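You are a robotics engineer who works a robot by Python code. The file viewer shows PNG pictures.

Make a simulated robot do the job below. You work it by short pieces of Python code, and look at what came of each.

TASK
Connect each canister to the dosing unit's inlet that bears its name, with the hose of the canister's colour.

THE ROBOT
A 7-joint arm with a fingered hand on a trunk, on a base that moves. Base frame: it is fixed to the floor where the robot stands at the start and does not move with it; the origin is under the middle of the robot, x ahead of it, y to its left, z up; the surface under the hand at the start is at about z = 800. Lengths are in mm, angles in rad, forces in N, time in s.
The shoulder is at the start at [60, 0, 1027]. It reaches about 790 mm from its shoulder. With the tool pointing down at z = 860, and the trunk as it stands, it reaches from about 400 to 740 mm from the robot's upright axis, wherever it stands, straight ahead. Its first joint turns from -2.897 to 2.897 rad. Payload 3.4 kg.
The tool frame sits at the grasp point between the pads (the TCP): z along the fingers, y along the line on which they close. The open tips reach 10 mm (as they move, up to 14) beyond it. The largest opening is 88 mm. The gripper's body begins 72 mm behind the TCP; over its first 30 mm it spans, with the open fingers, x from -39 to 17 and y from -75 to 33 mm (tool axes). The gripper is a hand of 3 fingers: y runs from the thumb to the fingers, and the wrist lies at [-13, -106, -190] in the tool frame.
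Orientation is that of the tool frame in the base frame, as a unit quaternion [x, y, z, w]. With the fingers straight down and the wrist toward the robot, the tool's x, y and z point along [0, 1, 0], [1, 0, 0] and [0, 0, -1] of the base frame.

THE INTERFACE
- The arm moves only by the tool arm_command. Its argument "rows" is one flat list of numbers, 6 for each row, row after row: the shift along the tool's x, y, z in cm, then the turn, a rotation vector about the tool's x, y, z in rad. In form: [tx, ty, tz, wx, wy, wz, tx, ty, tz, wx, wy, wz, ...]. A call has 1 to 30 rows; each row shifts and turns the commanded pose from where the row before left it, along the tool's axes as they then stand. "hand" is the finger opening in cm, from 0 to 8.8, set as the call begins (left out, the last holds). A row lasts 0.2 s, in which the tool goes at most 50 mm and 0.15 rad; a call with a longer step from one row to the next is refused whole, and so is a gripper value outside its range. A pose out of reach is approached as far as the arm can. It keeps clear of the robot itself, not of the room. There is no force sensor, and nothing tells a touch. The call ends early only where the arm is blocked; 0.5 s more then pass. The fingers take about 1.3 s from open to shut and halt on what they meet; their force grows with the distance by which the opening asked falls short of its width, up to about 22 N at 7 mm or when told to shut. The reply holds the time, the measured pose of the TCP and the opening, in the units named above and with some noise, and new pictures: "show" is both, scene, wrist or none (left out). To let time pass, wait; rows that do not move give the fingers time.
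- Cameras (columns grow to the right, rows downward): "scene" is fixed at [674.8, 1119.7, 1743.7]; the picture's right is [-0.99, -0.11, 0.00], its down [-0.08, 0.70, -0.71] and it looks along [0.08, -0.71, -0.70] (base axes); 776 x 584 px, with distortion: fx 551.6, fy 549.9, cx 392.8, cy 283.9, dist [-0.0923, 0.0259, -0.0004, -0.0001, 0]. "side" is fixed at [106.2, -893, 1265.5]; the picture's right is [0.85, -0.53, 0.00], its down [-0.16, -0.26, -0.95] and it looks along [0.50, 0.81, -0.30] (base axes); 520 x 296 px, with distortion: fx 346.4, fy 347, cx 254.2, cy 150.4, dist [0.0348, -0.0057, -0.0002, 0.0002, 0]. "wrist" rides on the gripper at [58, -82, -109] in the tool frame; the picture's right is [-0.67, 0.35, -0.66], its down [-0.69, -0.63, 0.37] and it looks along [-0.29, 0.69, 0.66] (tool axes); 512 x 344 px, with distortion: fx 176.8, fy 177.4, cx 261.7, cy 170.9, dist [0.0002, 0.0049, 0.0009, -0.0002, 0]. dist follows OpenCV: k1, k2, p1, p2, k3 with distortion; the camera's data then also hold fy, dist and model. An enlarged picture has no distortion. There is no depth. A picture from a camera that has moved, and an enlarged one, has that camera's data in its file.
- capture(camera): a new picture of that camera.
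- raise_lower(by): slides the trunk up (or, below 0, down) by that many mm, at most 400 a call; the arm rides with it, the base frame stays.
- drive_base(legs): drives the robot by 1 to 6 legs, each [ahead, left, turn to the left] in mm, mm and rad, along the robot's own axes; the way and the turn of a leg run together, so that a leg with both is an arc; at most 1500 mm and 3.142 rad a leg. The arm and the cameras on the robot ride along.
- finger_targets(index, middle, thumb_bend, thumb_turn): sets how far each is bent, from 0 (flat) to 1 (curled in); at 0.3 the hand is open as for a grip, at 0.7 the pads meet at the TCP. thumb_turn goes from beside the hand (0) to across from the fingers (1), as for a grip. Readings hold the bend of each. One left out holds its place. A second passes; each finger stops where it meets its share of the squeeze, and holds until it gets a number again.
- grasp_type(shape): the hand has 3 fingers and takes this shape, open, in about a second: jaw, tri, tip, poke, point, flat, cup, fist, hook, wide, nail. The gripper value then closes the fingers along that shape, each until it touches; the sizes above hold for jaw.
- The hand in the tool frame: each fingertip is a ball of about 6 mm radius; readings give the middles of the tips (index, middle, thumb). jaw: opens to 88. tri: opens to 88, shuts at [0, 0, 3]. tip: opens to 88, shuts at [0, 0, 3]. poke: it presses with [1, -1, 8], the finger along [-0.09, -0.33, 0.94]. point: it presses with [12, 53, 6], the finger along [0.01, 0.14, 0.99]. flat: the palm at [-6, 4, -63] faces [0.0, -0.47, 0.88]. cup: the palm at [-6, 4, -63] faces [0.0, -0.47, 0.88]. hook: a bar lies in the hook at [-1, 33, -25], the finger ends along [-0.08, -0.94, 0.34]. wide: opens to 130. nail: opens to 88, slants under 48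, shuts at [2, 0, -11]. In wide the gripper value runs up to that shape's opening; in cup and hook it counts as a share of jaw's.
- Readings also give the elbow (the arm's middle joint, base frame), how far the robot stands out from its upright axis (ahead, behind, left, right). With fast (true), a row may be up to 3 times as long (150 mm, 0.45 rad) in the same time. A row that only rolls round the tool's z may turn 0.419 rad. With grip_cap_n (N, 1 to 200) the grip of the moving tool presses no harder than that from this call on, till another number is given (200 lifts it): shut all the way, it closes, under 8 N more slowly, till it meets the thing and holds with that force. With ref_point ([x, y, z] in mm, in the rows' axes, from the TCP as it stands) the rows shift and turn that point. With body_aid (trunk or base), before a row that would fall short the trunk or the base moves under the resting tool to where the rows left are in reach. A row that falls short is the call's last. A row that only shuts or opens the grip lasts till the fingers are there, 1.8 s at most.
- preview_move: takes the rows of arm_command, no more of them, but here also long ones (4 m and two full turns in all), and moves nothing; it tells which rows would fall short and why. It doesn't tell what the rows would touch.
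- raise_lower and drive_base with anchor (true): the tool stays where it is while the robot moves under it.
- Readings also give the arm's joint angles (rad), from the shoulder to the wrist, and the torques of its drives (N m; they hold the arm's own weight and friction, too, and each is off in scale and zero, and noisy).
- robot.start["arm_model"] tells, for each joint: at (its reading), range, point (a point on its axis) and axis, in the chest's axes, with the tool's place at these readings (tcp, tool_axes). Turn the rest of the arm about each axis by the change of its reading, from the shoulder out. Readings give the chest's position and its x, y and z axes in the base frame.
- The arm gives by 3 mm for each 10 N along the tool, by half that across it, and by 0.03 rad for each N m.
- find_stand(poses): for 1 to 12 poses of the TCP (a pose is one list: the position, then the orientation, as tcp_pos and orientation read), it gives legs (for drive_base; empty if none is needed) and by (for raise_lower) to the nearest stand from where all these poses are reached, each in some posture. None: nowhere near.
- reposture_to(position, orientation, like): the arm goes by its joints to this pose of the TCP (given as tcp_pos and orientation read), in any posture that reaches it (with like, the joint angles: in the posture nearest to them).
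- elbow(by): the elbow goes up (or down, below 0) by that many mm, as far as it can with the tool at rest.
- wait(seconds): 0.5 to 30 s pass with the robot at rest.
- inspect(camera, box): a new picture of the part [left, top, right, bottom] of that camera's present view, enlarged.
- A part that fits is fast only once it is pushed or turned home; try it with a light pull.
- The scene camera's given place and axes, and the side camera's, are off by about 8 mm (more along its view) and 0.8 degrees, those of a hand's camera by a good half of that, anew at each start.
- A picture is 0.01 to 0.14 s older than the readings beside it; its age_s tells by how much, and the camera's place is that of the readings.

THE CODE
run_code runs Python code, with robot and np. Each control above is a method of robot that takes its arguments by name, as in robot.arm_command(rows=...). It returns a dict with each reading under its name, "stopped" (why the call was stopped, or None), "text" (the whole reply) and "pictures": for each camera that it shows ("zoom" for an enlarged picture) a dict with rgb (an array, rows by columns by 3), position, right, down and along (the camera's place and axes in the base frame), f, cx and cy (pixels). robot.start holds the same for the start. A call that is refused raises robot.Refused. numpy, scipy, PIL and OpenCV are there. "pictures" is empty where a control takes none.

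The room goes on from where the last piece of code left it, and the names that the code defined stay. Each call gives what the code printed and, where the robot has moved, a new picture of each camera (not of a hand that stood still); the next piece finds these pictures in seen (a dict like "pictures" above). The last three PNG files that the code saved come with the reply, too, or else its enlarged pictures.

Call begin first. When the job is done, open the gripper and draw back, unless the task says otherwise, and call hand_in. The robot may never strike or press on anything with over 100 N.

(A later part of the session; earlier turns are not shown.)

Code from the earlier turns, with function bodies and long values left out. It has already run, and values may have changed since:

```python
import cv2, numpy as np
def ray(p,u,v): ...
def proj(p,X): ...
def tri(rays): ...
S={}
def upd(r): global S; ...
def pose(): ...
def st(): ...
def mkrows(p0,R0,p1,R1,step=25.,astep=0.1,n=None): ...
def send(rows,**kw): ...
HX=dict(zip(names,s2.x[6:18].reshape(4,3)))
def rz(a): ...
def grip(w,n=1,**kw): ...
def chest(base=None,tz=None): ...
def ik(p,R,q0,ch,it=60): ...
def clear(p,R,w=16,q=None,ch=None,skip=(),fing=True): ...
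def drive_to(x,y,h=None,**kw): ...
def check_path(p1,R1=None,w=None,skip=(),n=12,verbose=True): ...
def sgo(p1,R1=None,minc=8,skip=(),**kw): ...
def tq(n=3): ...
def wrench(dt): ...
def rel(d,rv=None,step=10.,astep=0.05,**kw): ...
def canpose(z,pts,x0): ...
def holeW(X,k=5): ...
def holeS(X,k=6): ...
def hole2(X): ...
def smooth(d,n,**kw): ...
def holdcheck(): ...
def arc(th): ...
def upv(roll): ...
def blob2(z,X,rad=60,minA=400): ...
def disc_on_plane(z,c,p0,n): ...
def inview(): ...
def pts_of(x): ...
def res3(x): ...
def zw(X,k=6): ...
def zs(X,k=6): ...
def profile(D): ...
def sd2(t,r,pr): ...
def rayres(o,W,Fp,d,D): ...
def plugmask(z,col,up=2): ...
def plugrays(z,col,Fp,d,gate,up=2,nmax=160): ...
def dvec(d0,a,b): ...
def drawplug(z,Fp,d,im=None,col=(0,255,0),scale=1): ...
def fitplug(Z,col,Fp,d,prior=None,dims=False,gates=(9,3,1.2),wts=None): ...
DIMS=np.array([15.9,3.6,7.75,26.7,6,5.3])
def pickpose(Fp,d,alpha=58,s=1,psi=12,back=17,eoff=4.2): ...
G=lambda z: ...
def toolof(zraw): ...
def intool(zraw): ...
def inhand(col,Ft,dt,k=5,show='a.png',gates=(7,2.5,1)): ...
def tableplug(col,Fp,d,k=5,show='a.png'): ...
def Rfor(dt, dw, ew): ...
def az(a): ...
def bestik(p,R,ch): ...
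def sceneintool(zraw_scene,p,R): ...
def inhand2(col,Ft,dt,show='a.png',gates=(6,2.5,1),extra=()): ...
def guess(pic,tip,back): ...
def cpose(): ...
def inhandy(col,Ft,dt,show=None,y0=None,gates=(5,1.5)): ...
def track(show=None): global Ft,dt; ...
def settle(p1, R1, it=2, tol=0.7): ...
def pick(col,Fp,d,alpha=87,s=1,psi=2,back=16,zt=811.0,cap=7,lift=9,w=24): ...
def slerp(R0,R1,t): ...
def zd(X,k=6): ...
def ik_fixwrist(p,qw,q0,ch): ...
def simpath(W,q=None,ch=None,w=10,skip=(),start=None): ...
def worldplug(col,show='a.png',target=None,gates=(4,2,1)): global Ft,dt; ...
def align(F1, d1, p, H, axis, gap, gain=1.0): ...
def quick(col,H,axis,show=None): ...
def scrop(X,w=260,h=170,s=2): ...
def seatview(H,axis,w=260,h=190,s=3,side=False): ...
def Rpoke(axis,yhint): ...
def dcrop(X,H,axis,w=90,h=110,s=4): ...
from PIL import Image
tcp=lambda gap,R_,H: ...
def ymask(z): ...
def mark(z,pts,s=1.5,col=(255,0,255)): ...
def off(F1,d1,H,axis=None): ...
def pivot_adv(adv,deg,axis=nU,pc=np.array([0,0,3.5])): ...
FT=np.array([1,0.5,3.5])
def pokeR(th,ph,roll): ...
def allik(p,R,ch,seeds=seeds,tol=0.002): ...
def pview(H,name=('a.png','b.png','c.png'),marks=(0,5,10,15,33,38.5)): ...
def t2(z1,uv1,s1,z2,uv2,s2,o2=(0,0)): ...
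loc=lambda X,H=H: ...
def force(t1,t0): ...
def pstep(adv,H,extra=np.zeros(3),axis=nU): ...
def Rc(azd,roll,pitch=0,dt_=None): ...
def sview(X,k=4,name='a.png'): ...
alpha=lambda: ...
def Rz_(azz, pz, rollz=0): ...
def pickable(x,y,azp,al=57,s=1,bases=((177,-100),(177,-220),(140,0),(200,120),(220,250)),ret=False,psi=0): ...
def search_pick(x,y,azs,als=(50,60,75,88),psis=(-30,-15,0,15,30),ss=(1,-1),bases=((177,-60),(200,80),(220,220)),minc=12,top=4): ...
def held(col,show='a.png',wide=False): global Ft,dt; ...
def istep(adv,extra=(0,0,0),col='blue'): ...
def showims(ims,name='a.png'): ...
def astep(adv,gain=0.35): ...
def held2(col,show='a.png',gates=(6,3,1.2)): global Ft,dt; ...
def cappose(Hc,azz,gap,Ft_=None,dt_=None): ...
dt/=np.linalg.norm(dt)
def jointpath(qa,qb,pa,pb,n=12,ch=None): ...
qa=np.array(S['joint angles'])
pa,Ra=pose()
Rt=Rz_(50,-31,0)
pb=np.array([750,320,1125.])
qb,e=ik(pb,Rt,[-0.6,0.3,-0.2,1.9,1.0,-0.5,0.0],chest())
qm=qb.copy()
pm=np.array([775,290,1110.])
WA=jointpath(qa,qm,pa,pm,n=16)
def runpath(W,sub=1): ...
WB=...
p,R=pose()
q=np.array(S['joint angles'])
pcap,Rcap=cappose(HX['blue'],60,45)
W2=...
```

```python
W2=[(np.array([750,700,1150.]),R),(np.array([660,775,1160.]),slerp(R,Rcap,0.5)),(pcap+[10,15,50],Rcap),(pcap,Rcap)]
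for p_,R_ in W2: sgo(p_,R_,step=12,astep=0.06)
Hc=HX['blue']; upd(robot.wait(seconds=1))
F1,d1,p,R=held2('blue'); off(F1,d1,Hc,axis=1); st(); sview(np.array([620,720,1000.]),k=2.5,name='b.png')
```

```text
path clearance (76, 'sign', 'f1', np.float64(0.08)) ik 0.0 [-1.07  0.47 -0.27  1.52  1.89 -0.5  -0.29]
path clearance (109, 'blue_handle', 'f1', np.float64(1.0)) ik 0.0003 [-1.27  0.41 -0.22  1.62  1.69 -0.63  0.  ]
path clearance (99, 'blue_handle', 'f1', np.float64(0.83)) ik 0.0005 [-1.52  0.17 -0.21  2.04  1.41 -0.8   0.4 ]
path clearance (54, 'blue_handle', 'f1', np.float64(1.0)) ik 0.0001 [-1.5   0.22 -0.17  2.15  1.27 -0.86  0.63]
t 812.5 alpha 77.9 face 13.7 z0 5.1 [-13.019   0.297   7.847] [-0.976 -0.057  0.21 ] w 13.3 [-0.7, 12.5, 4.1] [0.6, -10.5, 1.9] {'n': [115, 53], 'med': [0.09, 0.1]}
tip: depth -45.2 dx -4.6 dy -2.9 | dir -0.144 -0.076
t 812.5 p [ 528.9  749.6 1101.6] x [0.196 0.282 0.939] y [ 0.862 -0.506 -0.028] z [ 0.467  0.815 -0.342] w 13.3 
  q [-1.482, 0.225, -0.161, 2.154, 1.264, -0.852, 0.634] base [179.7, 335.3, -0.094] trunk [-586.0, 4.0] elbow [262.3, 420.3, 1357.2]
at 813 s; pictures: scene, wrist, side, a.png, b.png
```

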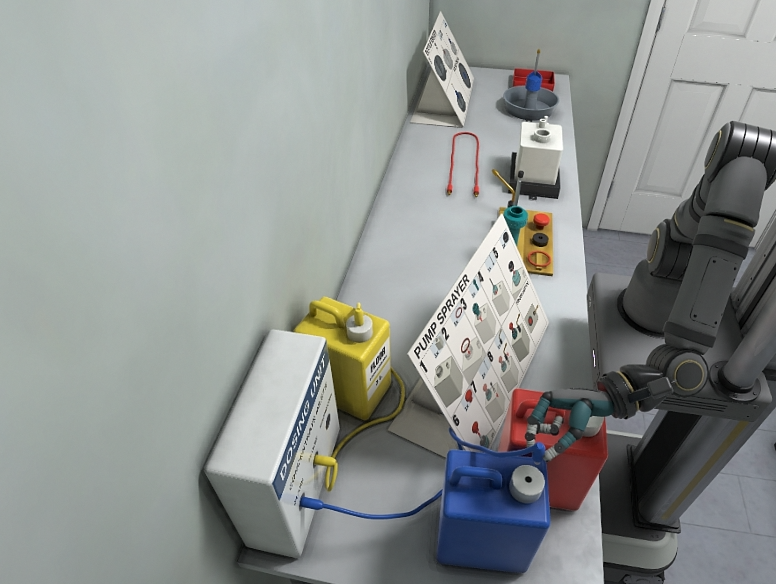

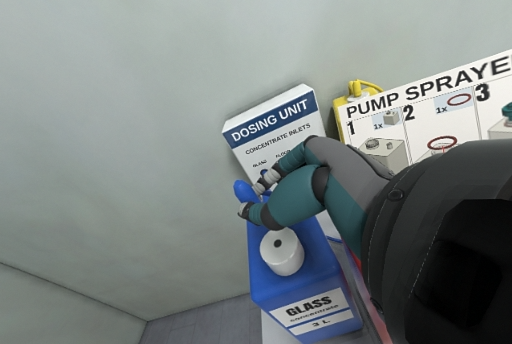

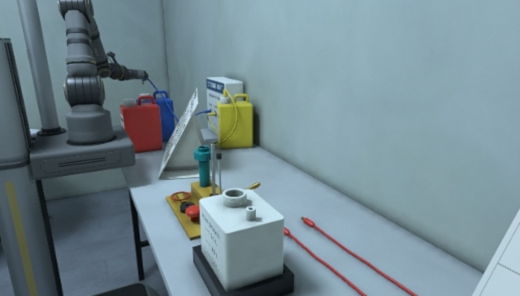

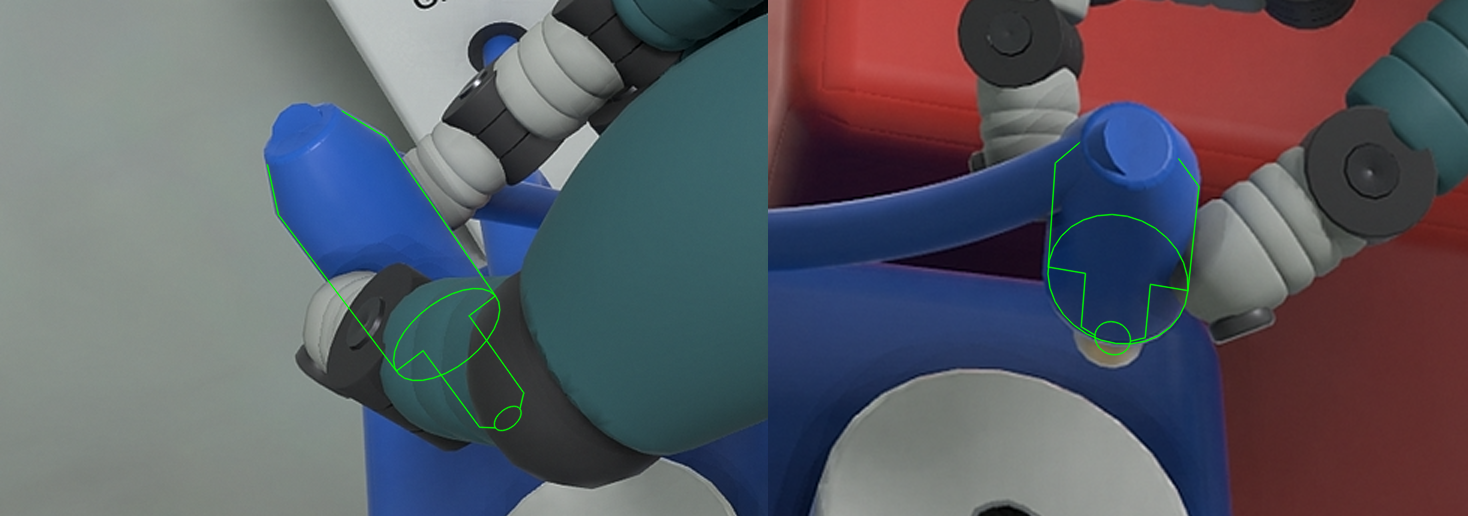

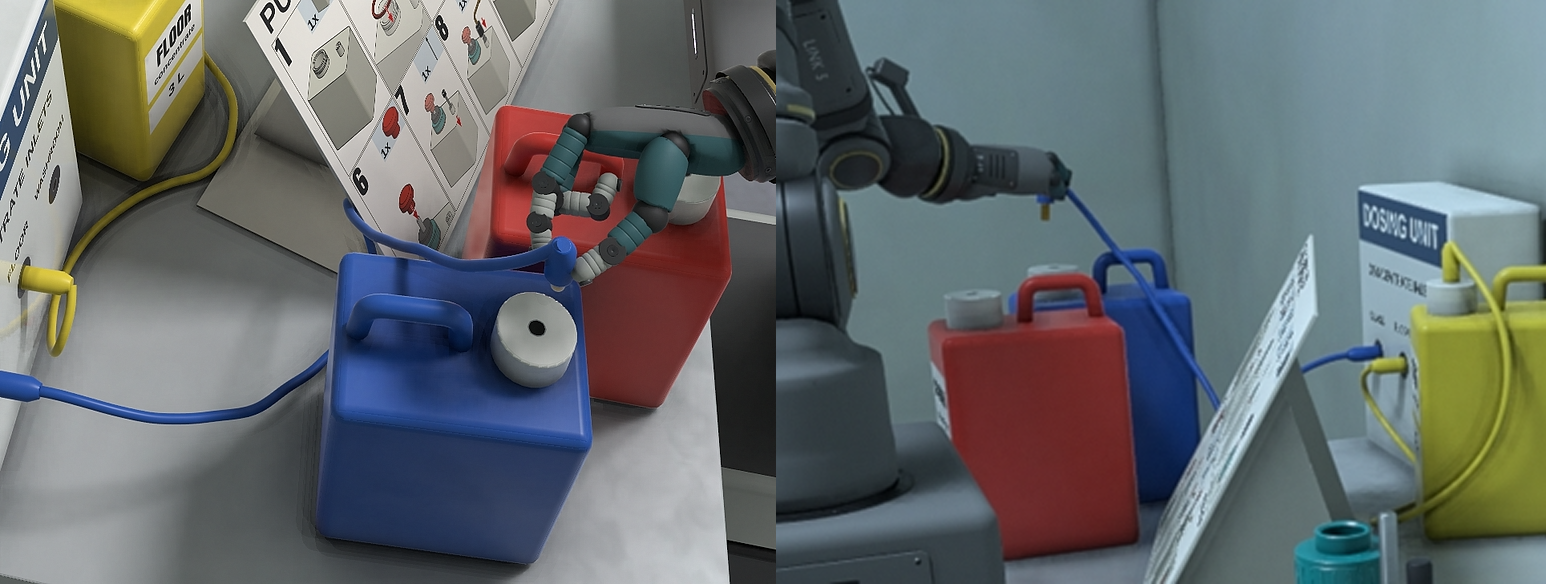

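```python
for azz in (25,35,45,55):
    p_,R_=cappose(Hc,azz,-12); q,e=ik(p_,R_,S['joint angles'],chest())
    print(azz,np.round(q,2),round(e,3),clear(p_,R_,w=12,q=q,skip=('blue_cap',)))
```

```text
25 [-1.58  0.78 -0.11  1.63  1.76 -1.46  0.65] 0.0 [(27, 'blue_handle', 'f0'), (29, 'blue', 'f4'), (30, 'red_cap', 'h0')]
35 [-1.57  0.68 -0.1   1.82  1.59 -1.33  0.75] 0.0 [(24, 'red_cap', 'h1'), (25, 'blue_handle', 'f1'), (26, 'red', 'h3')]
45 [-1.54  0.59 -0.11  1.99  1.38 -1.23  0.85] 0.0 [(10, 'red_cap', 'h3'), (18, 'red', 'h3'), (23, 'blue_handle', 'f1')]
55 [-1.52  0.52 -0.15  2.13  1.13 -1.13  0.98] 0.0 [(-4, 'red_cap', 'h3'), (15, 'red_handle', 'h1'), (18, 'red', 'h3')]
at 813 s; pictures: none, as the robot has not moved
```

```python
p_,R_=cappose(Hc,35,45); sgo(p_,R_,step=10,astep=0.05)
p_,R_=cappose(Hc,35,20); sgo(p_,R_,step=8); upd(robot.wait(seconds=1.5))
F1,d1,p,R=held2('blue',show=None); off(F1,d1,Hc,axis=1)
def drawfull(z,Fp,d,scale,col=(0,255,0)):
    im=drawplug(z,Fp,d,scale=scale); v=np.cross(d,Fp-z['position']);v/=np.linalg.norm(v);w=np.cross(d,v); a=np.linspace(0,2*np.pi,30)
    tf=lambda X:np.int32(((proj(z,X)+0.5)*scale-0.5)*16); pr=profile(DIMS)[1:-1]
    for t,r in (pr[1],pr[-1]): cv2.polylines(im,[tf(Fp+t*d+r*(np.outer(np.cos(a),v)+np.outer(np.sin(a),w)))],True,(255,160,0),1,cv2.LINE_AA,4)
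    return im
def crop(im,z,X,s,w,h):
    u,v=np.int32(proj(z,X)[0]*s); u=np.clip(u,w//2,im.shape[1]-w//2); v=np.clip(v,h//2,im.shape[0]-h//2); return im[v-h//2:v+h//2,u-w//2:u+w//2],(u-w//2,v-h//2)
def capview(F1,d1,Hc,name='a.png'):
    global ZW,ZS,ZD,OS,OD
    ZW=zw(F1-10*d1,k=4); ZS=zs(F1); ZD=zd(F1)
    a=drawfull(ZW,F1,d1,1.5)[:516,100:620]
    b=drawfull(ZS,F1,d1,2); u,v=(proj(ZS,Hc)[0]+.5)*2-.5; cv2.drawMarker(b,(int(round(u)),int(round(v))),(255,0,255),cv2.MARKER_CROSS,14,1); b,OS=crop(b,ZS,F1+8*d1,2,520,516)
    c=drawplug(ZD,F1,d1,scale=5); u,v=(proj(ZD,Hc)[0]+.5)*5-.5; cv2.drawMarker(c,(int(round(u)),int(round(v))),(255,0,255),cv2.MARKER_CROSS,14,1); c,OD=crop(c,ZD,F1+8*d1,5,520,516)
    Image.fromarray(np.hstack([a,b,c])).save(name)
print(profile(DIMS)); capview(F1,d1,Hc)
```

```text
path clearance (54, 'blue_handle', 'f1', np.float64(0.08)) ik 0.0 [-1.58  0.53 -0.12  1.83  1.61 -1.34  0.61]
path clearance (36, 'blue_cap', 'f1', np.float64(1.0)) ik 0.0 [-1.61  0.59 -0.15  1.83  1.61 -1.32  0.67]
t 817.8 alpha 78.0 face 14.7 z0 6.1 [-13.897   1.693   9.051] [-0.978 -0.017  0.207] w 13.3 [-0.7, 12.5, 4.1] [-0.2, -11.0, 2.8] {'n': [104, 89], 'med': [0.19, 0.29]}
tip: depth -19.4 dx -0.6 dy -2.2 | dir 0.024 -0.036
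[[ 15.9  -20.  ]
 [ 15.9    2.  ]
 [ 14.3    3.6 ]
 [  0.     3.6 ]
 [  0.     7.75]
 [-26.7    7.75]
 [-32.7    5.3 ]
 [-32.7  -20.  ]]
at 818 s; pictures: scene, wrist, side, a.png
```

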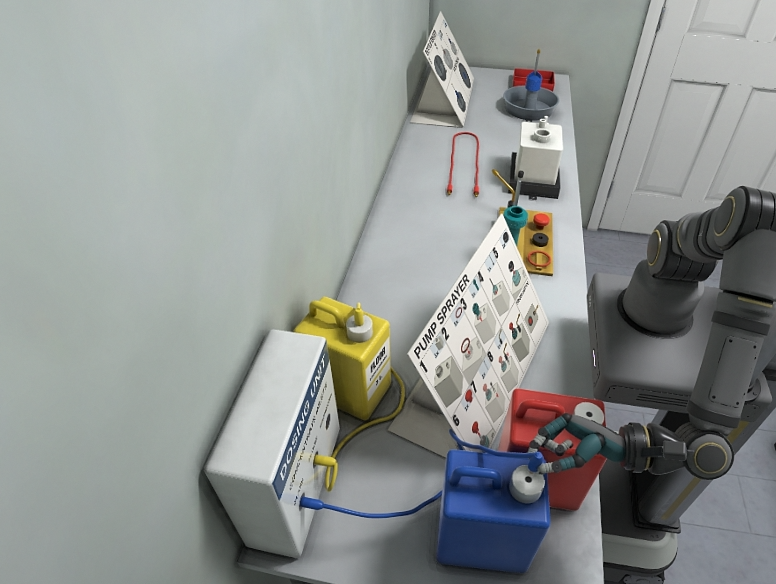

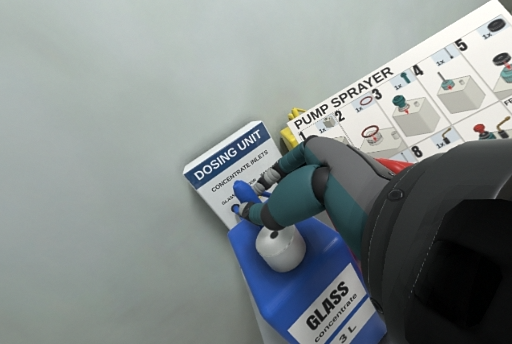

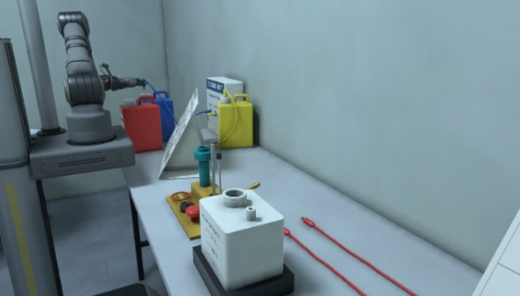

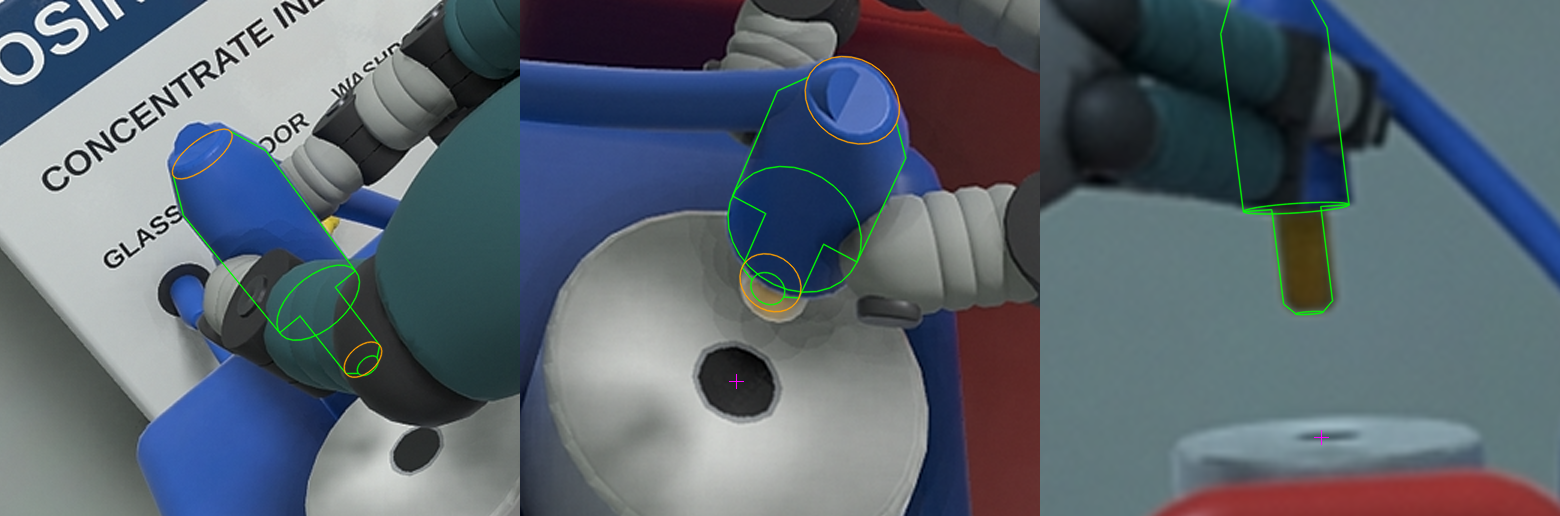

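```python
def px(z,uv,s,o,x0=0): return ray(z,(uv[0]-x0+o[0]+.5)/s-.5,(uv[1]+o[1]+.5)/s-.5)
def manual(top_w,top_s,ring_s,tip_d=None):
    T,rr=tri([px(ZW,top_w,1.5,(100,0)),px(ZS,top_s,2,OS,520)])
    o,v=px(ZS,ring_s,2,OS,520); v=v/np.linalg.norm(v); b=(T-o)@v; h2=47.0**2-np.sum((o+b*v-T)**2); P=o+(b+np.sqrt(h2))*v
    d=(P-T)/47.0; print('top',T-Hc,np.round(rr,2),'ring',P-Hc,'dir',d)
    if tip_d is not None:
        P2,r2=tri([px(ZS,ring_s,2,OS,520),px(ZD,tip_d,5,OD,1040)]); print('  ring by side',P2-Hc,np.round(r2,2))
    return T+32.7*d,d
F2,d2=manual((203,152),(853,101),(777,291),(1308,302)); off(F2,d2,Hc,axis=1)
print('hole by side',tri([px(ZS,(738,382),2,OS,520),px(ZD,(1326,436),5,OD,1040)])[0]-Hc,'wrist',tri([px(ZS,(738,382),2,OS,520),px(ZW,(418,451),1.5,(100,0))])[0]-Hc)
```

```text
top [-1.925 -0.546 67.911] [0.18 0.18] ring [-1.451 -1.164 20.917] dir [ 0.01  -0.013 -1.   ]
  ring by side [-0.916 -1.378 20.755] [0.58 0.58]
tip: depth -19.3 dx -1.4 dy -1.2 | dir 0.010 -0.013
hole by side [ 0.296 -0.038  0.007] wrist [-0.483 -0.628 -1.223]
at 818 s; pictures: none, as the robot has not moved
```

```python
p,R=cpose(); Ft,dt=R.T@(F2-p),R.T@d2
rel([1.3,1.1,-16.3],step=4); upd(robot.wait(seconds=0.5))
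p,R=cpose(); F1,d1=p+R@Ft,R@dt; off(F1,d1,Hc,axis=1); capview(F1,d1,Hc)
```

```text
tip: depth -2.5 dx 3.2 dy 1.5 | dir 0.010 -0.013
at 820 s; pictures: scene, wrist, side, a.png
```

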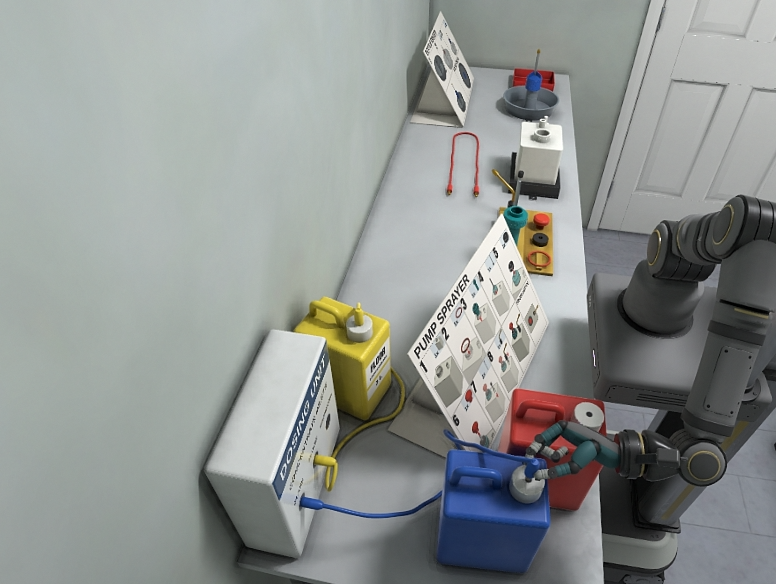

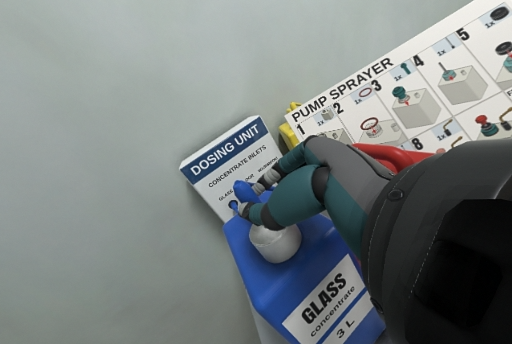

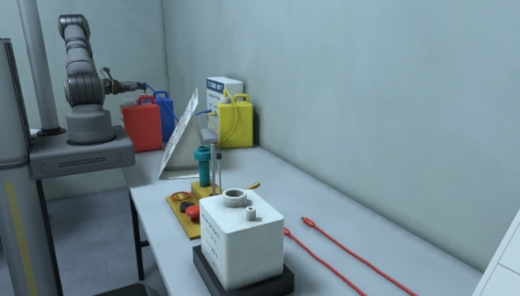

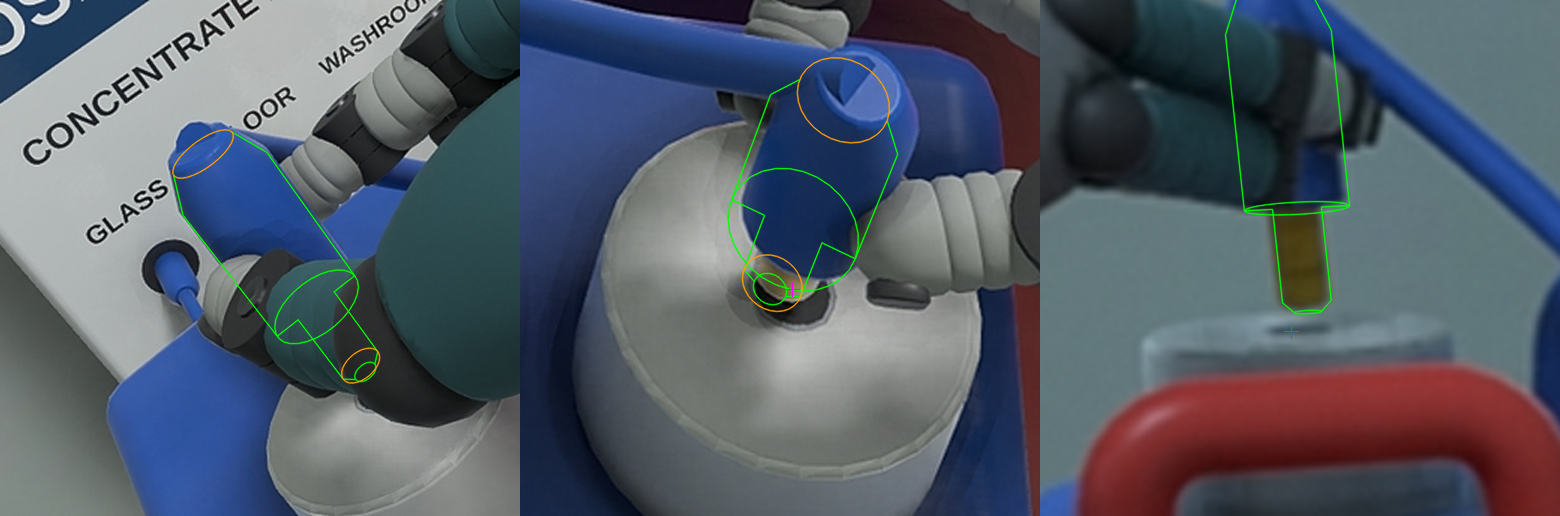

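```python
rel([-1.1,0,0],step=2); t0=list(S['joint torques'])
def cstep(adv,extra=(0,0,0)):
    rel(np.array([0,0,-adv])+np.array(extra,float),step=2); f,_=force(S['joint torques'],t0); p,R=cpose()
    pc=p+R@np.array([0,0.5*(S['fingertips'][0][1]+S['fingertips'][2][1]),3.5])
    print('pinch',np.round(pc-Hc,1),'w',S['width'],S['fingertips'][0],S['fingertips'][2],'force',np.round(f,1))
    X=Hc+[0,0,20]; a=mark(zs(X),[Hc],1.2)[230:470,330:600]; b=mark(zd(X),[Hc],3)[324:564,610:980]
    return np.hstack([a,b])
ims=[cstep(3),cstep(2.5),cstep(2),cstep(2)]; showims(ims)
```

```text
pinch [-2.   1.2 30.6] w 13.3 [-0.7, 12.5, 4.1] [-0.2, -11.0, 2.8] force [ 2.2  2.  -1. ]
pinch [-2.6  1.  28. ] w 13.3 [-0.7, 12.5, 4.1] [-0.2, -11.0, 2.8] force [ 2.4  2.  -1. ]
pinch [-2.6  0.4 27.2] w 13.2 [-0.7, 12.5, 4.1] [0.4, -10.8, 1.9] force [ 0.8  0.1 -1.4]
pinch [-3.4 -0.6 24.9] w 13.2 [-0.7, 12.5, 4.1] [0.4, -10.8, 1.9] force [ 0.8  1.1 -3.7]
at 823 s; pictures: scene, wrist, side, a.png
```

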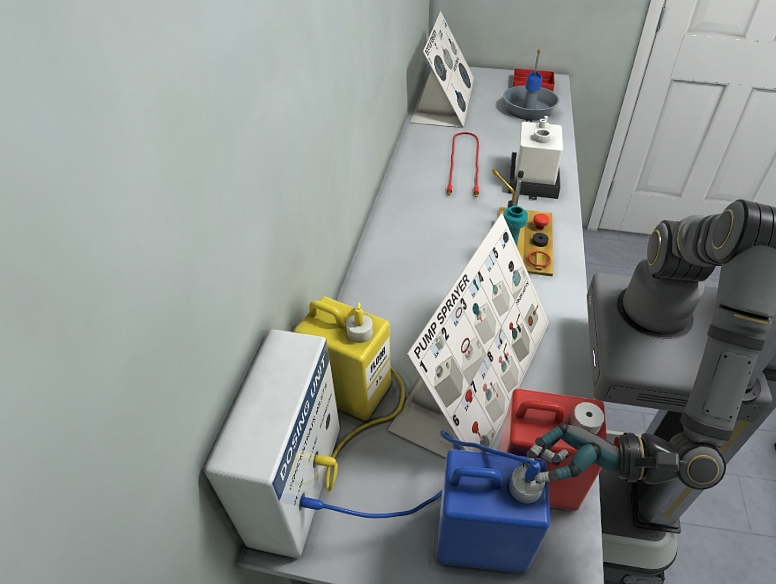

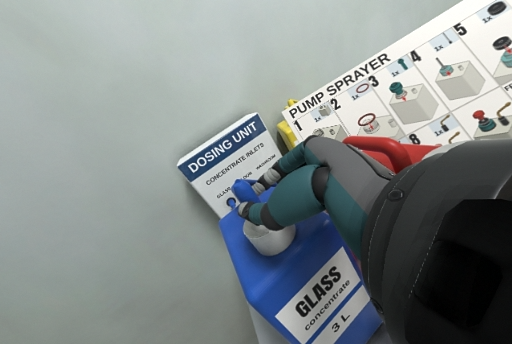

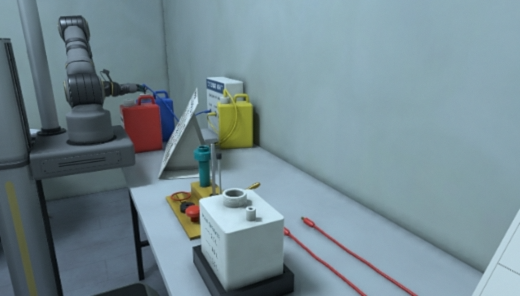

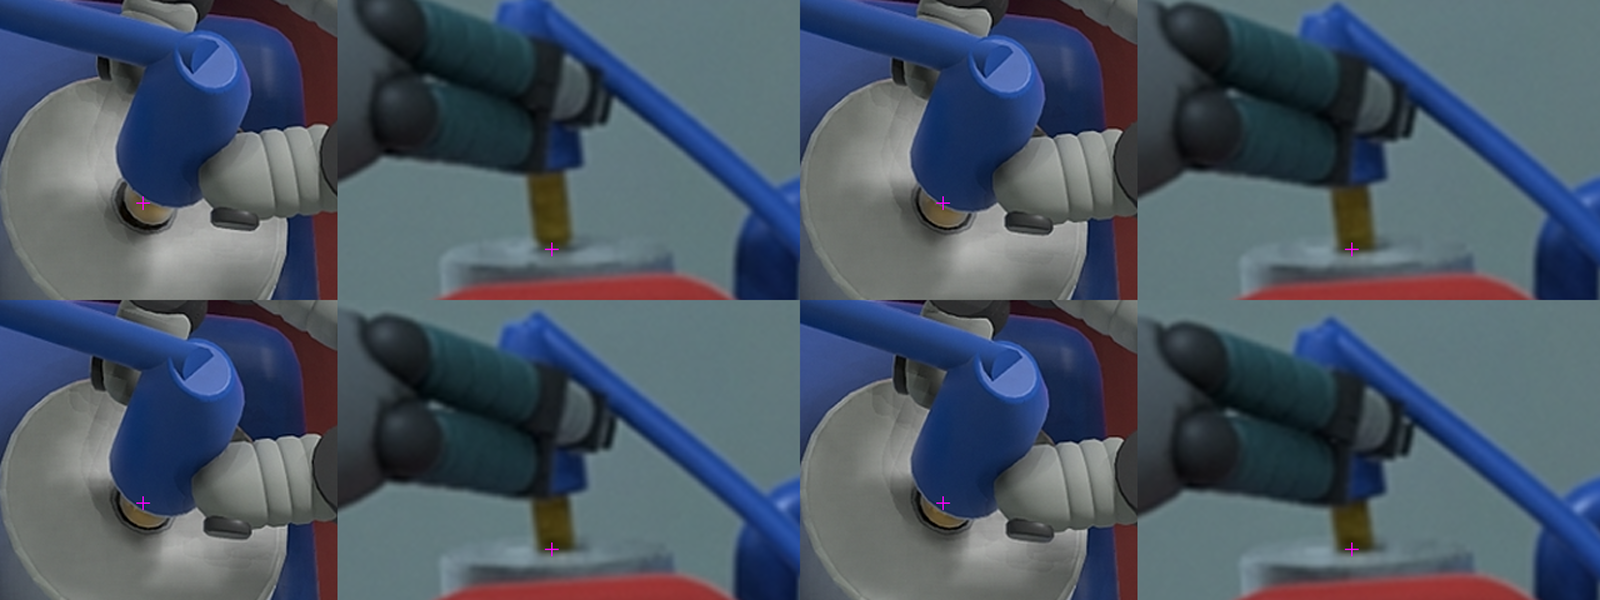

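```python
ims=[cstep(2,[0.7,0.3,0]),cstep(2),cstep(2),cstep(2)]; showims(ims)
```

```text
pinch [-2.4  0.8 23.1] w 13.3 [-0.7, 12.5, 4.1] [0.4, -10.8, 1.9] force [ 1.6  1.5 -4.9]
pinch [-1.4 -0.7 19.6] w 13.3 [-0.7, 12.5, 4.1] [0.4, -10.8, 1.9] force [ 1.2  1.4 -3.8]
pinch [-1.2 -0.3 19.5] w 13.3 [-0.7, 12.5, 4.1] [0.4, -10.8, 1.9] force [-1.3  0.1 -4.8]
pinch [-1.9  0.1 18.3] w 13.6 [1.6, 12.3, 3.8] [1.9, -11.7, 2.1] force [-0.3  0.2 -6.5]
at 826 s; pictures: scene, wrist, side, a.png
```

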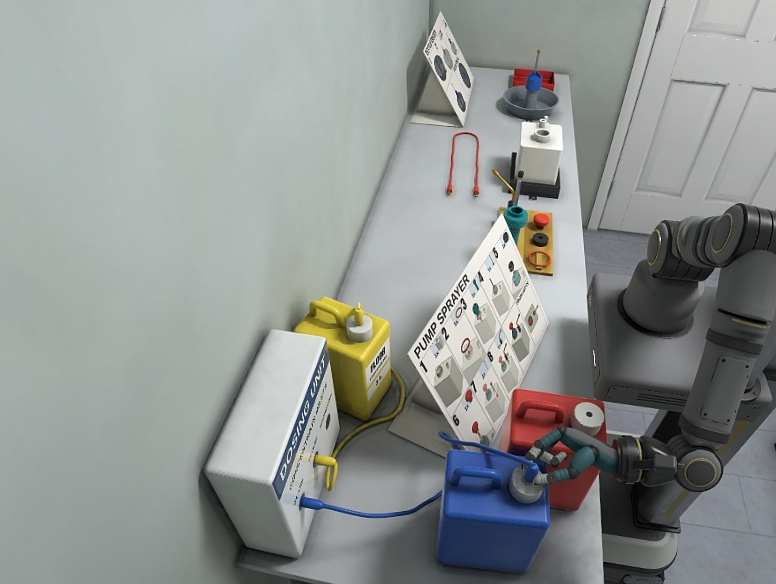

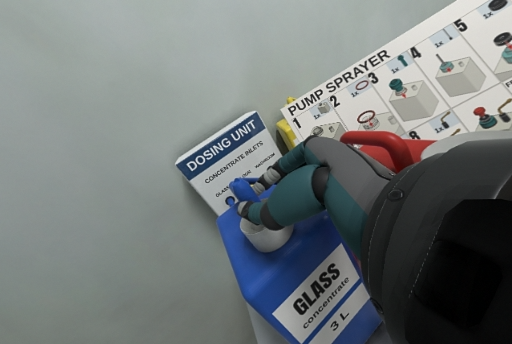

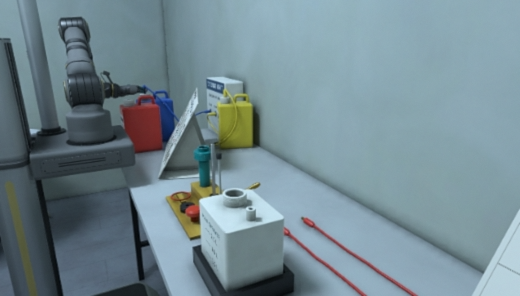

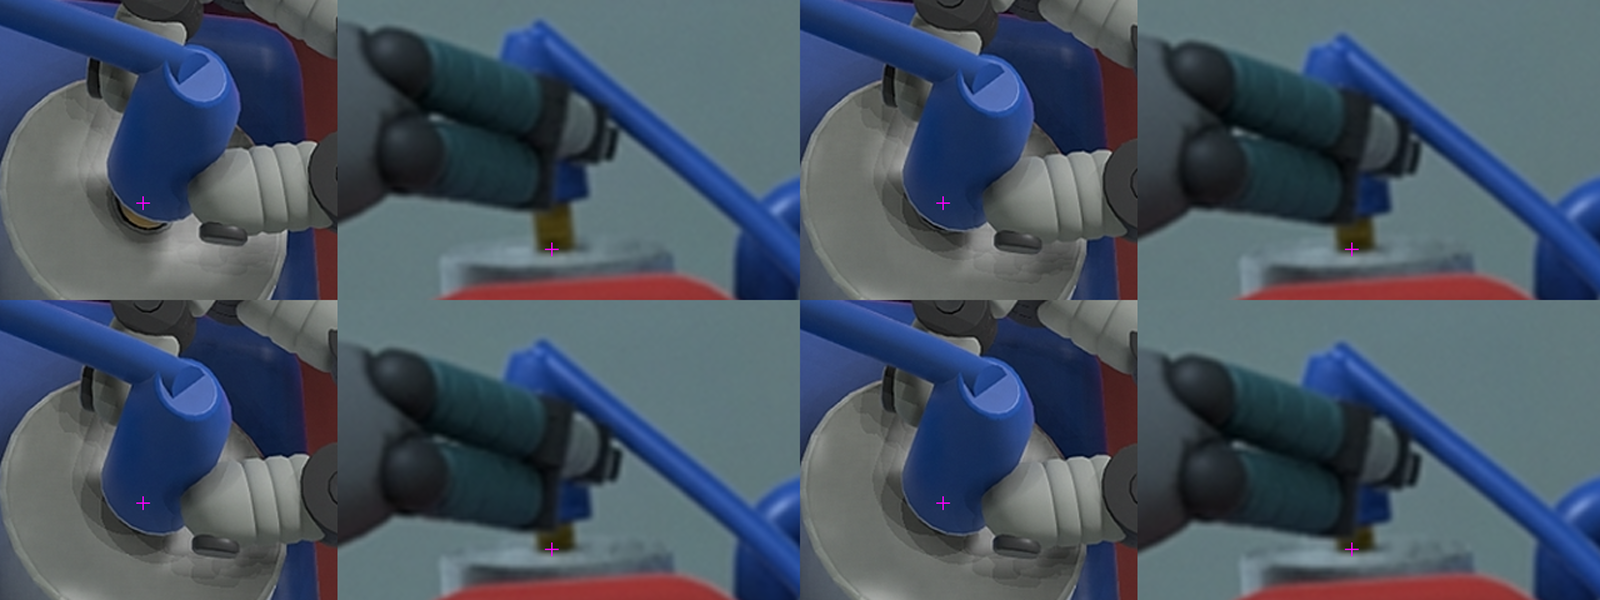

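```python
rel([0,0,1.5],step=2); grip(21,n=3); p,R=pose(); rel(-35*R[:,2]+[0,0,5],step=8); rel([0,0,45],step=15)
X=Hc+[0,0,20]; z2=zs(X); z3=zd(X); z1=zw(X,k=4)
Image.fromarray(np.hstack([mark(z1,[Hc,Hc+[0,0,38]],1.5)[:516,100:620],mark(z2,[Hc,Hc+[0,0,38]],2)[326:842,516:1036],mark(z3,[Hc,Hc+[0,0,38]],5)[482:998,1040:1560]])).save('a.png')
for yh in (-10,10,30):
    Rk=Rpoke([0,0,-1.],az(yh)); pk=Hc+[0,0,38+6]-Rk@FT; print(yh)
    q=simpath([(pk+[0,0,40],Rk),(pk-[0,0,8],Rk)],skip=('blue_cap',))
```

```text
-10
[ 531.  752. 1113.] [-1.39  0.41 -0.02  1.54  2.08 -1.2  -1.25] elbow [ 278.  462. 1338.] (65, 'red_handle', 'h0') 0.0
[ 531.  752. 1065.] [-1.4   0.47 -0.03  1.61  2.04 -1.13 -1.12] elbow [ 281.  475. 1329.] (31, 'blue_handle', 'f0') 0.0
10
[ 531.  752. 1113.] [-1.39  0.23 -0.1   1.79  2.   -0.81 -1.38] elbow [ 269.  419. 1359.] (65, 'red_cap', 'h2') 0.0
[ 531.  752. 1065.] [-1.41  0.3  -0.12  1.86  1.88 -0.75 -1.19] elbow [ 273.  436. 1351.] (29, 'blue_handle', 'f1') 0.0
30
[ 532.  751. 1113.] [-1.39  0.11 -0.23  1.94  1.98 -0.4  -1.62] elbow [ 265.  389. 1368.] (64, 'red_cap', 'h2') 0.0
[ 532.  751. 1065.] [-1.43  0.19 -0.28  2.01  1.64 -0.34 -1.23] elbow [ 269.  410. 1362.] (28, 'blue_handle', 'f1') 0.0
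at 830 s; pictures: scene, wrist, side, a.png
```

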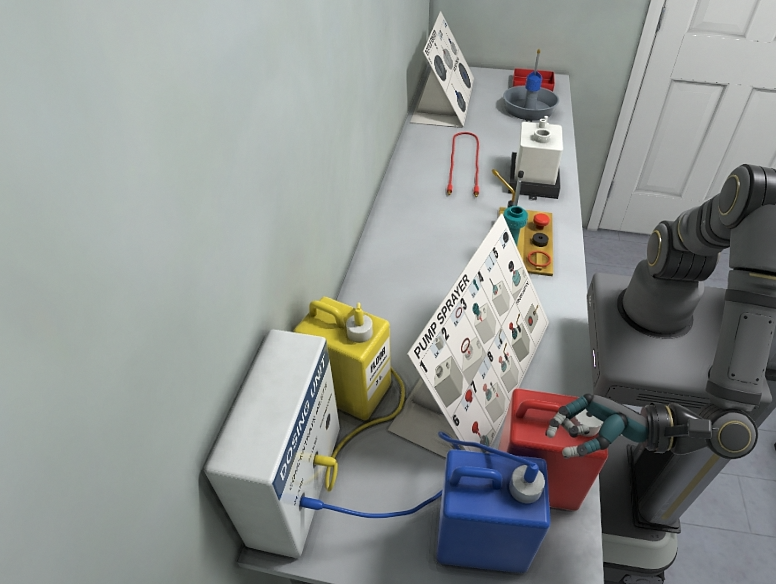

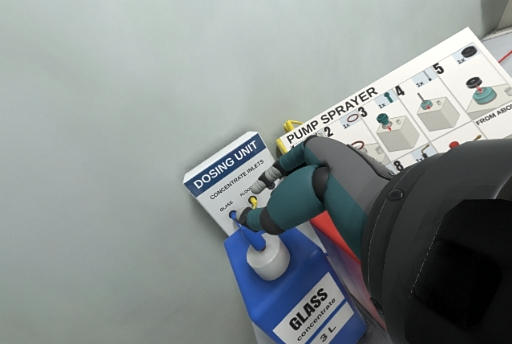

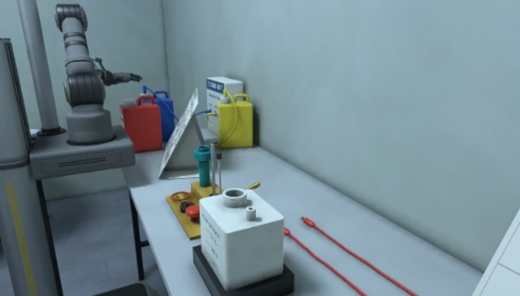

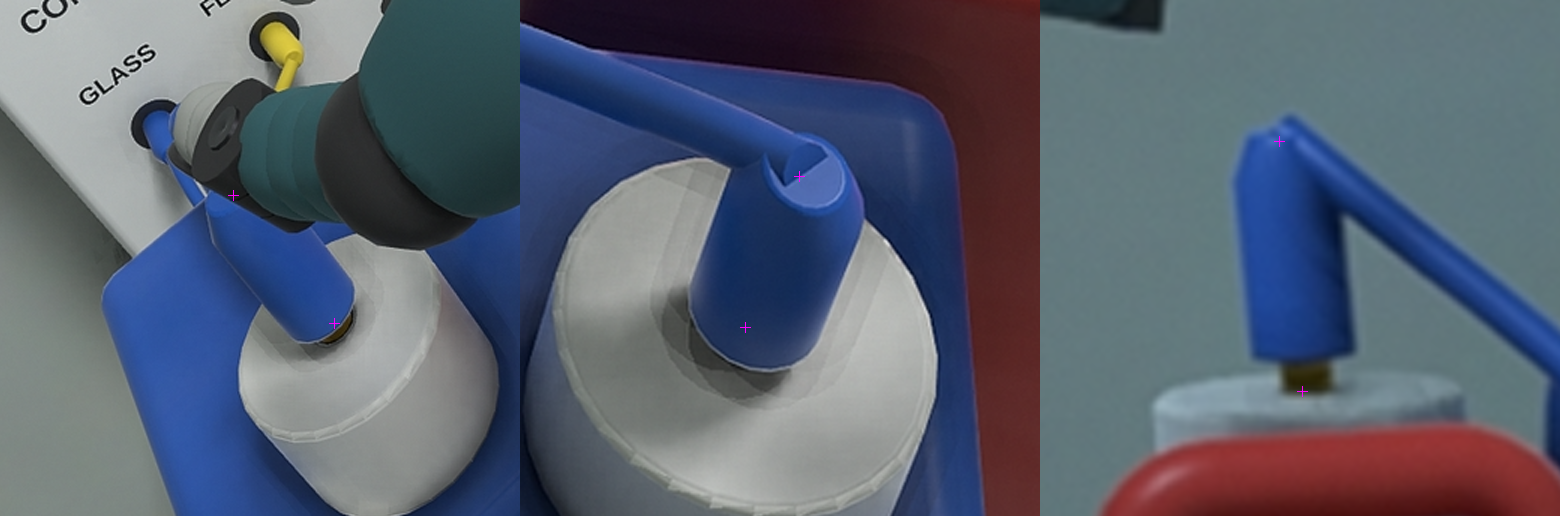

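```python
rel([0,0,25],step=15); upd(robot.grasp_type(shape='poke')); print(S['fingertips'],S['width'])
Rk=Rpoke([0,0,-1.],az(0)); FTp=np.array(S['fingertips'][0]); print(FTp)
pk=Hc+[-0.7,0,38.5+6]-Rk@FT
sgo(pk+[0,0,45],Rk,step=15,astep=0.08); sgo(pk+[0,0,7],Rk,step=8,skip=('blue_cap',)); settle(pk+[0,0,7],Rk); st()
t0=list(S['joint torques'])
def kstep(adv,extra=(0,0,0)):
    rel(np.array([0,0,-adv])+np.array(extra,float),step=2.5); f,_=force(S['joint torques'],t0); p,R=cpose()
    print('tip',np.round(p+R@np.array(S['fingertips'][0])-Hc,1),S['fingertips'][0],'force',np.round(f,1))
    X=Hc+[0,0,20]; a=mark(zs(X),[Hc],1.2)[230:470,330:600]; b=mark(zd(X),[Hc],3)[324:564,610:980]
    return np.hstack([a,b])
X=Hc+[0,0,30]; z2=zs(X); z3=zd(X); z1=zw(X,k=4); p,R=cpose(); tp=p+R@np.array(S['fingertips'][0]); print(tp-Hc); mk=[Hc,Hc+[0,0,38.5],tp]
Image.fromarray(np.hstack([mark(z1,mk,1.5)[:516,100:620],mark(z2,mk,2)[326:842,516:1036],mark(z3,mk,5)[482:998,1040:1560]])).save('a.png')
```

```text
[[0.3, 11.9, 5.2], [-7.8, -2.7, -35.1], [28.1, 33.8, -26.0]] 0.0
[ 0.3 11.9  5.2]
path clearance (78, 'blue_handle', 'f1', np.float64(1.0)) ik 0.0 [-1.39  0.3  -0.06  1.67  2.05 -1.01 -1.32]
path clearance (45, 'blue_handle', 'f1', np.float64(1.0)) ik 0.0001 [-1.42  0.35 -0.09  1.73  2.   -0.96 -1.21]
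t 838.8 p [ 530.3  752.1 1080.8] x [-0.025  0.996  0.09 ] y [ 0.944 -0.006  0.329] z [ 0.328  0.094 -0.94 ] w 0.0 
  q [-1.412, 0.358, -0.084, 1.723, 1.998, -0.96, -1.21] base [179.7, 335.3, -0.094] trunk [-586.0, 4.0] elbow [277.5, 448.8, 1344.0]
[ 7.232 -0.742 52.309]
at 839 s; pictures: scene, wrist, side, a.png
```

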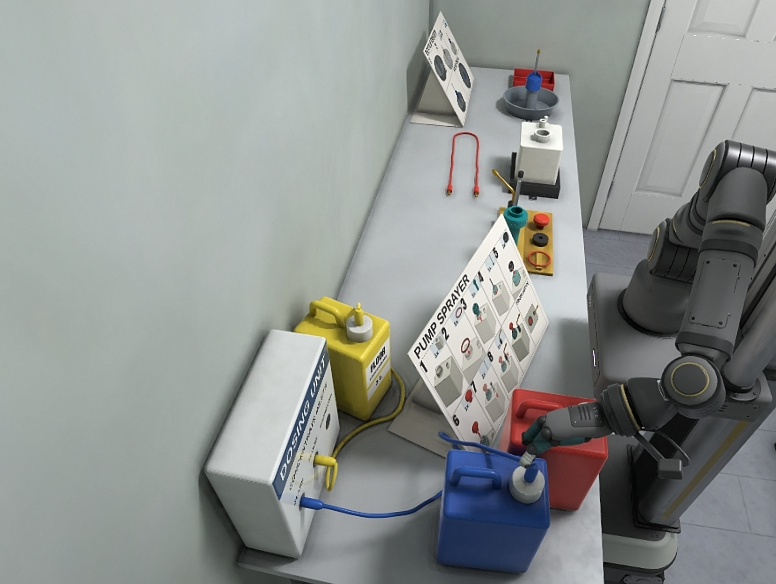

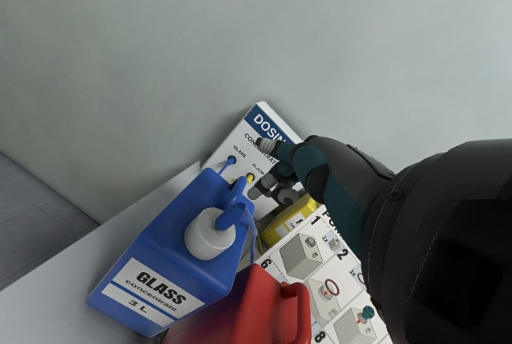

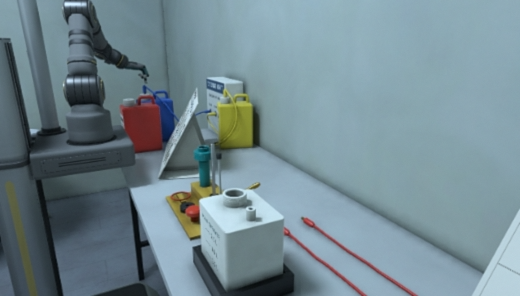

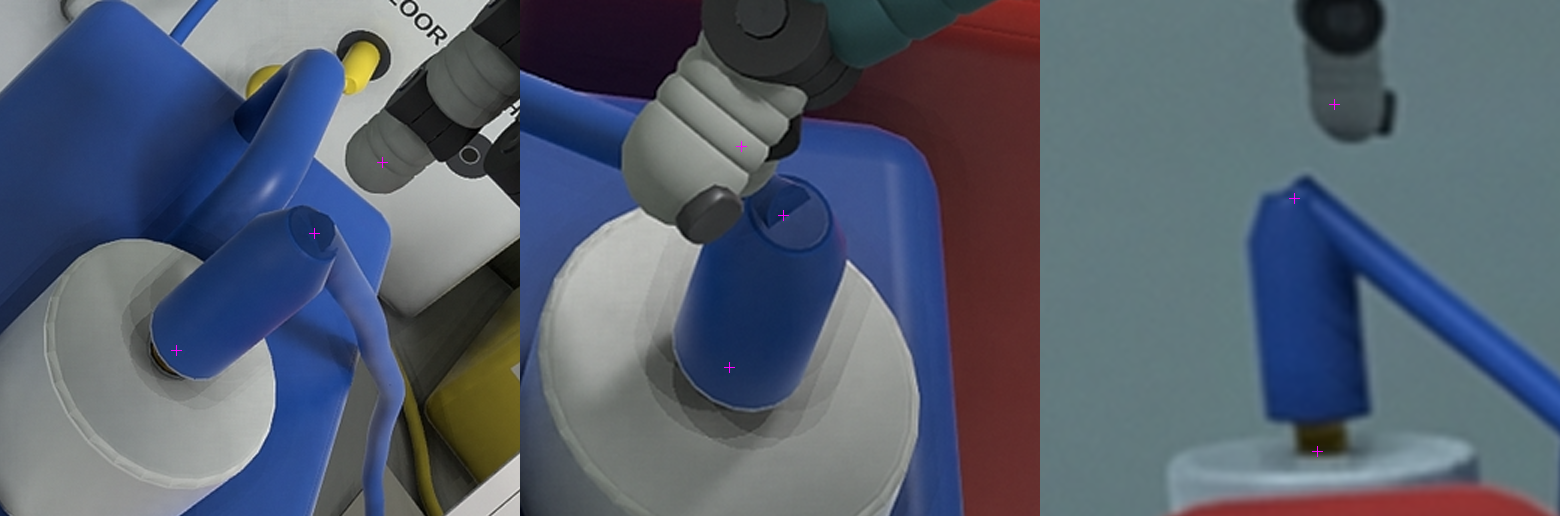

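```python
grip(0,n=5,grip_cap_n=200); print(S['fingertips'])
p,R=cpose(); tp=p+R@np.array(S['fingertips'][0]); print(tp-Hc)
X=Hc+[0,0,30]; z2=zs(X); z3=zd(X); z1=zw(X,k=4); mk=[Hc,Hc+[0,0,38.5],tp]
Image.fromarray(np.hstack([mark(z1,mk,1.5)[:516,100:620],mark(z2,mk,2)[326:842,516:1036],mark(z3,mk,5)[482:998,1040:1560]])).save('a.png')
```

```text
[[-0.6, 8.7, 5.2], [-8.6, -3.2, -41.6], [27.2, 33.9, -26.1]]
[ 7.232 -0.729 52.311]
at 840 s; pictures: scene, wrist, side, a.png
```

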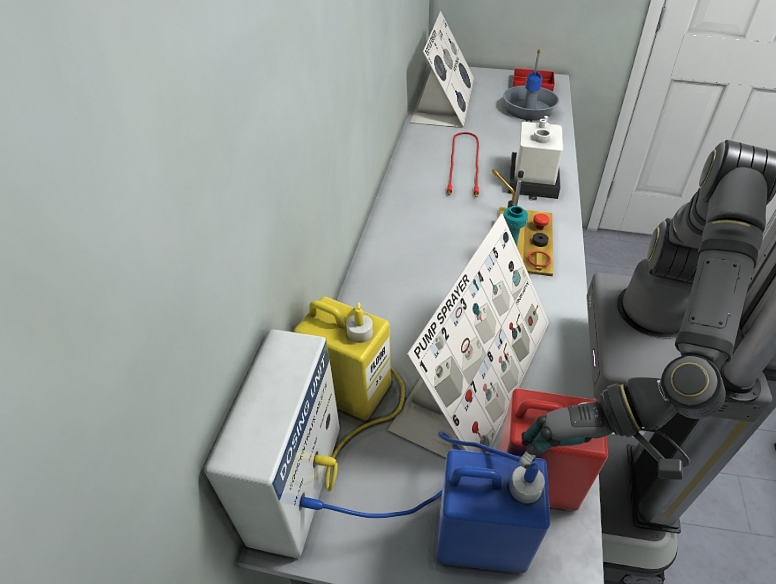

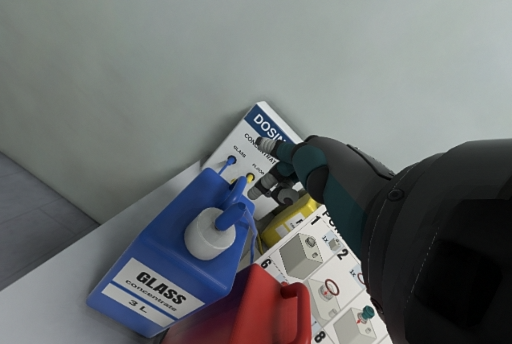

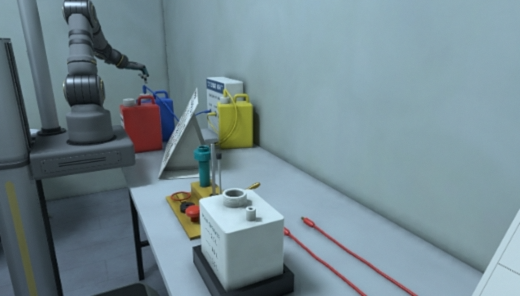

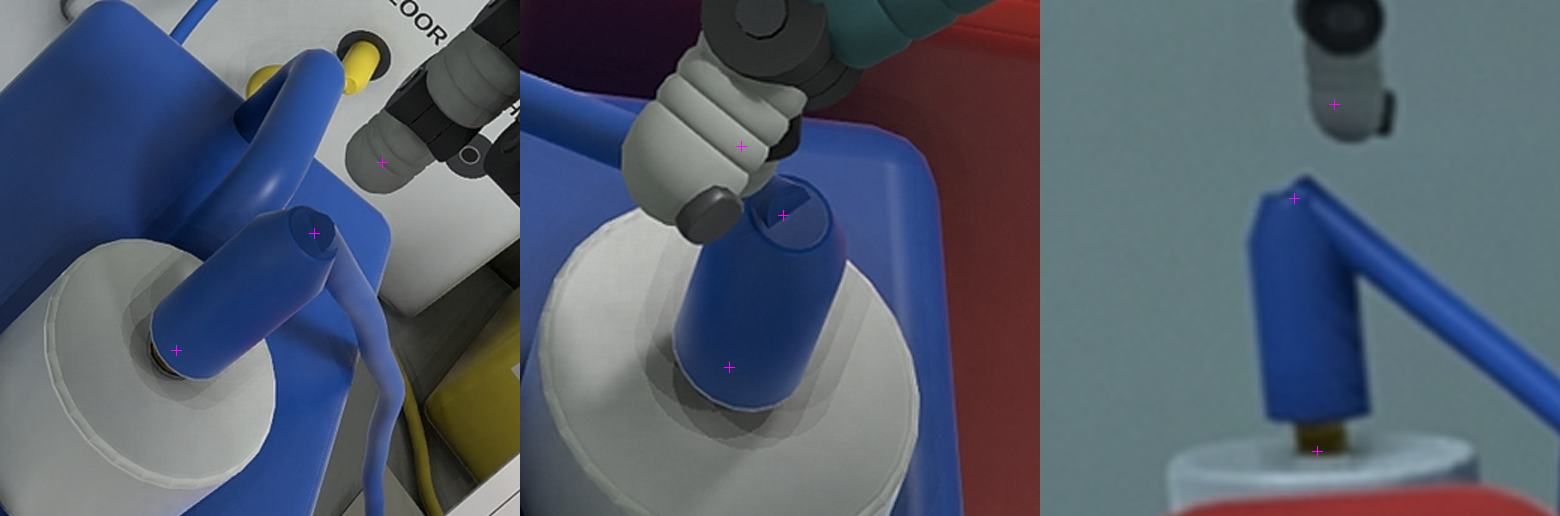

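```python
rel([0,0,45],step=15)
upd(robot.grasp_type(shape='jaw')); grip(80,n=5); print(S['fingertips'])
upd(robot.grasp_type(shape='poke')); upd(robot.wait(seconds=1)); print(S['fingertips'])
```

```text
[[-1.9, 57.3, -2.1], [-10.4, 47.6, 2.2], [16.1, 39.2, -28.5]]
[[1.6, -0.6, 2.7], [-8.0, -2.2, -37.9], [5.1, -2.8, -35.1]]
at 852 s; pictures: scene, wrist, side
```

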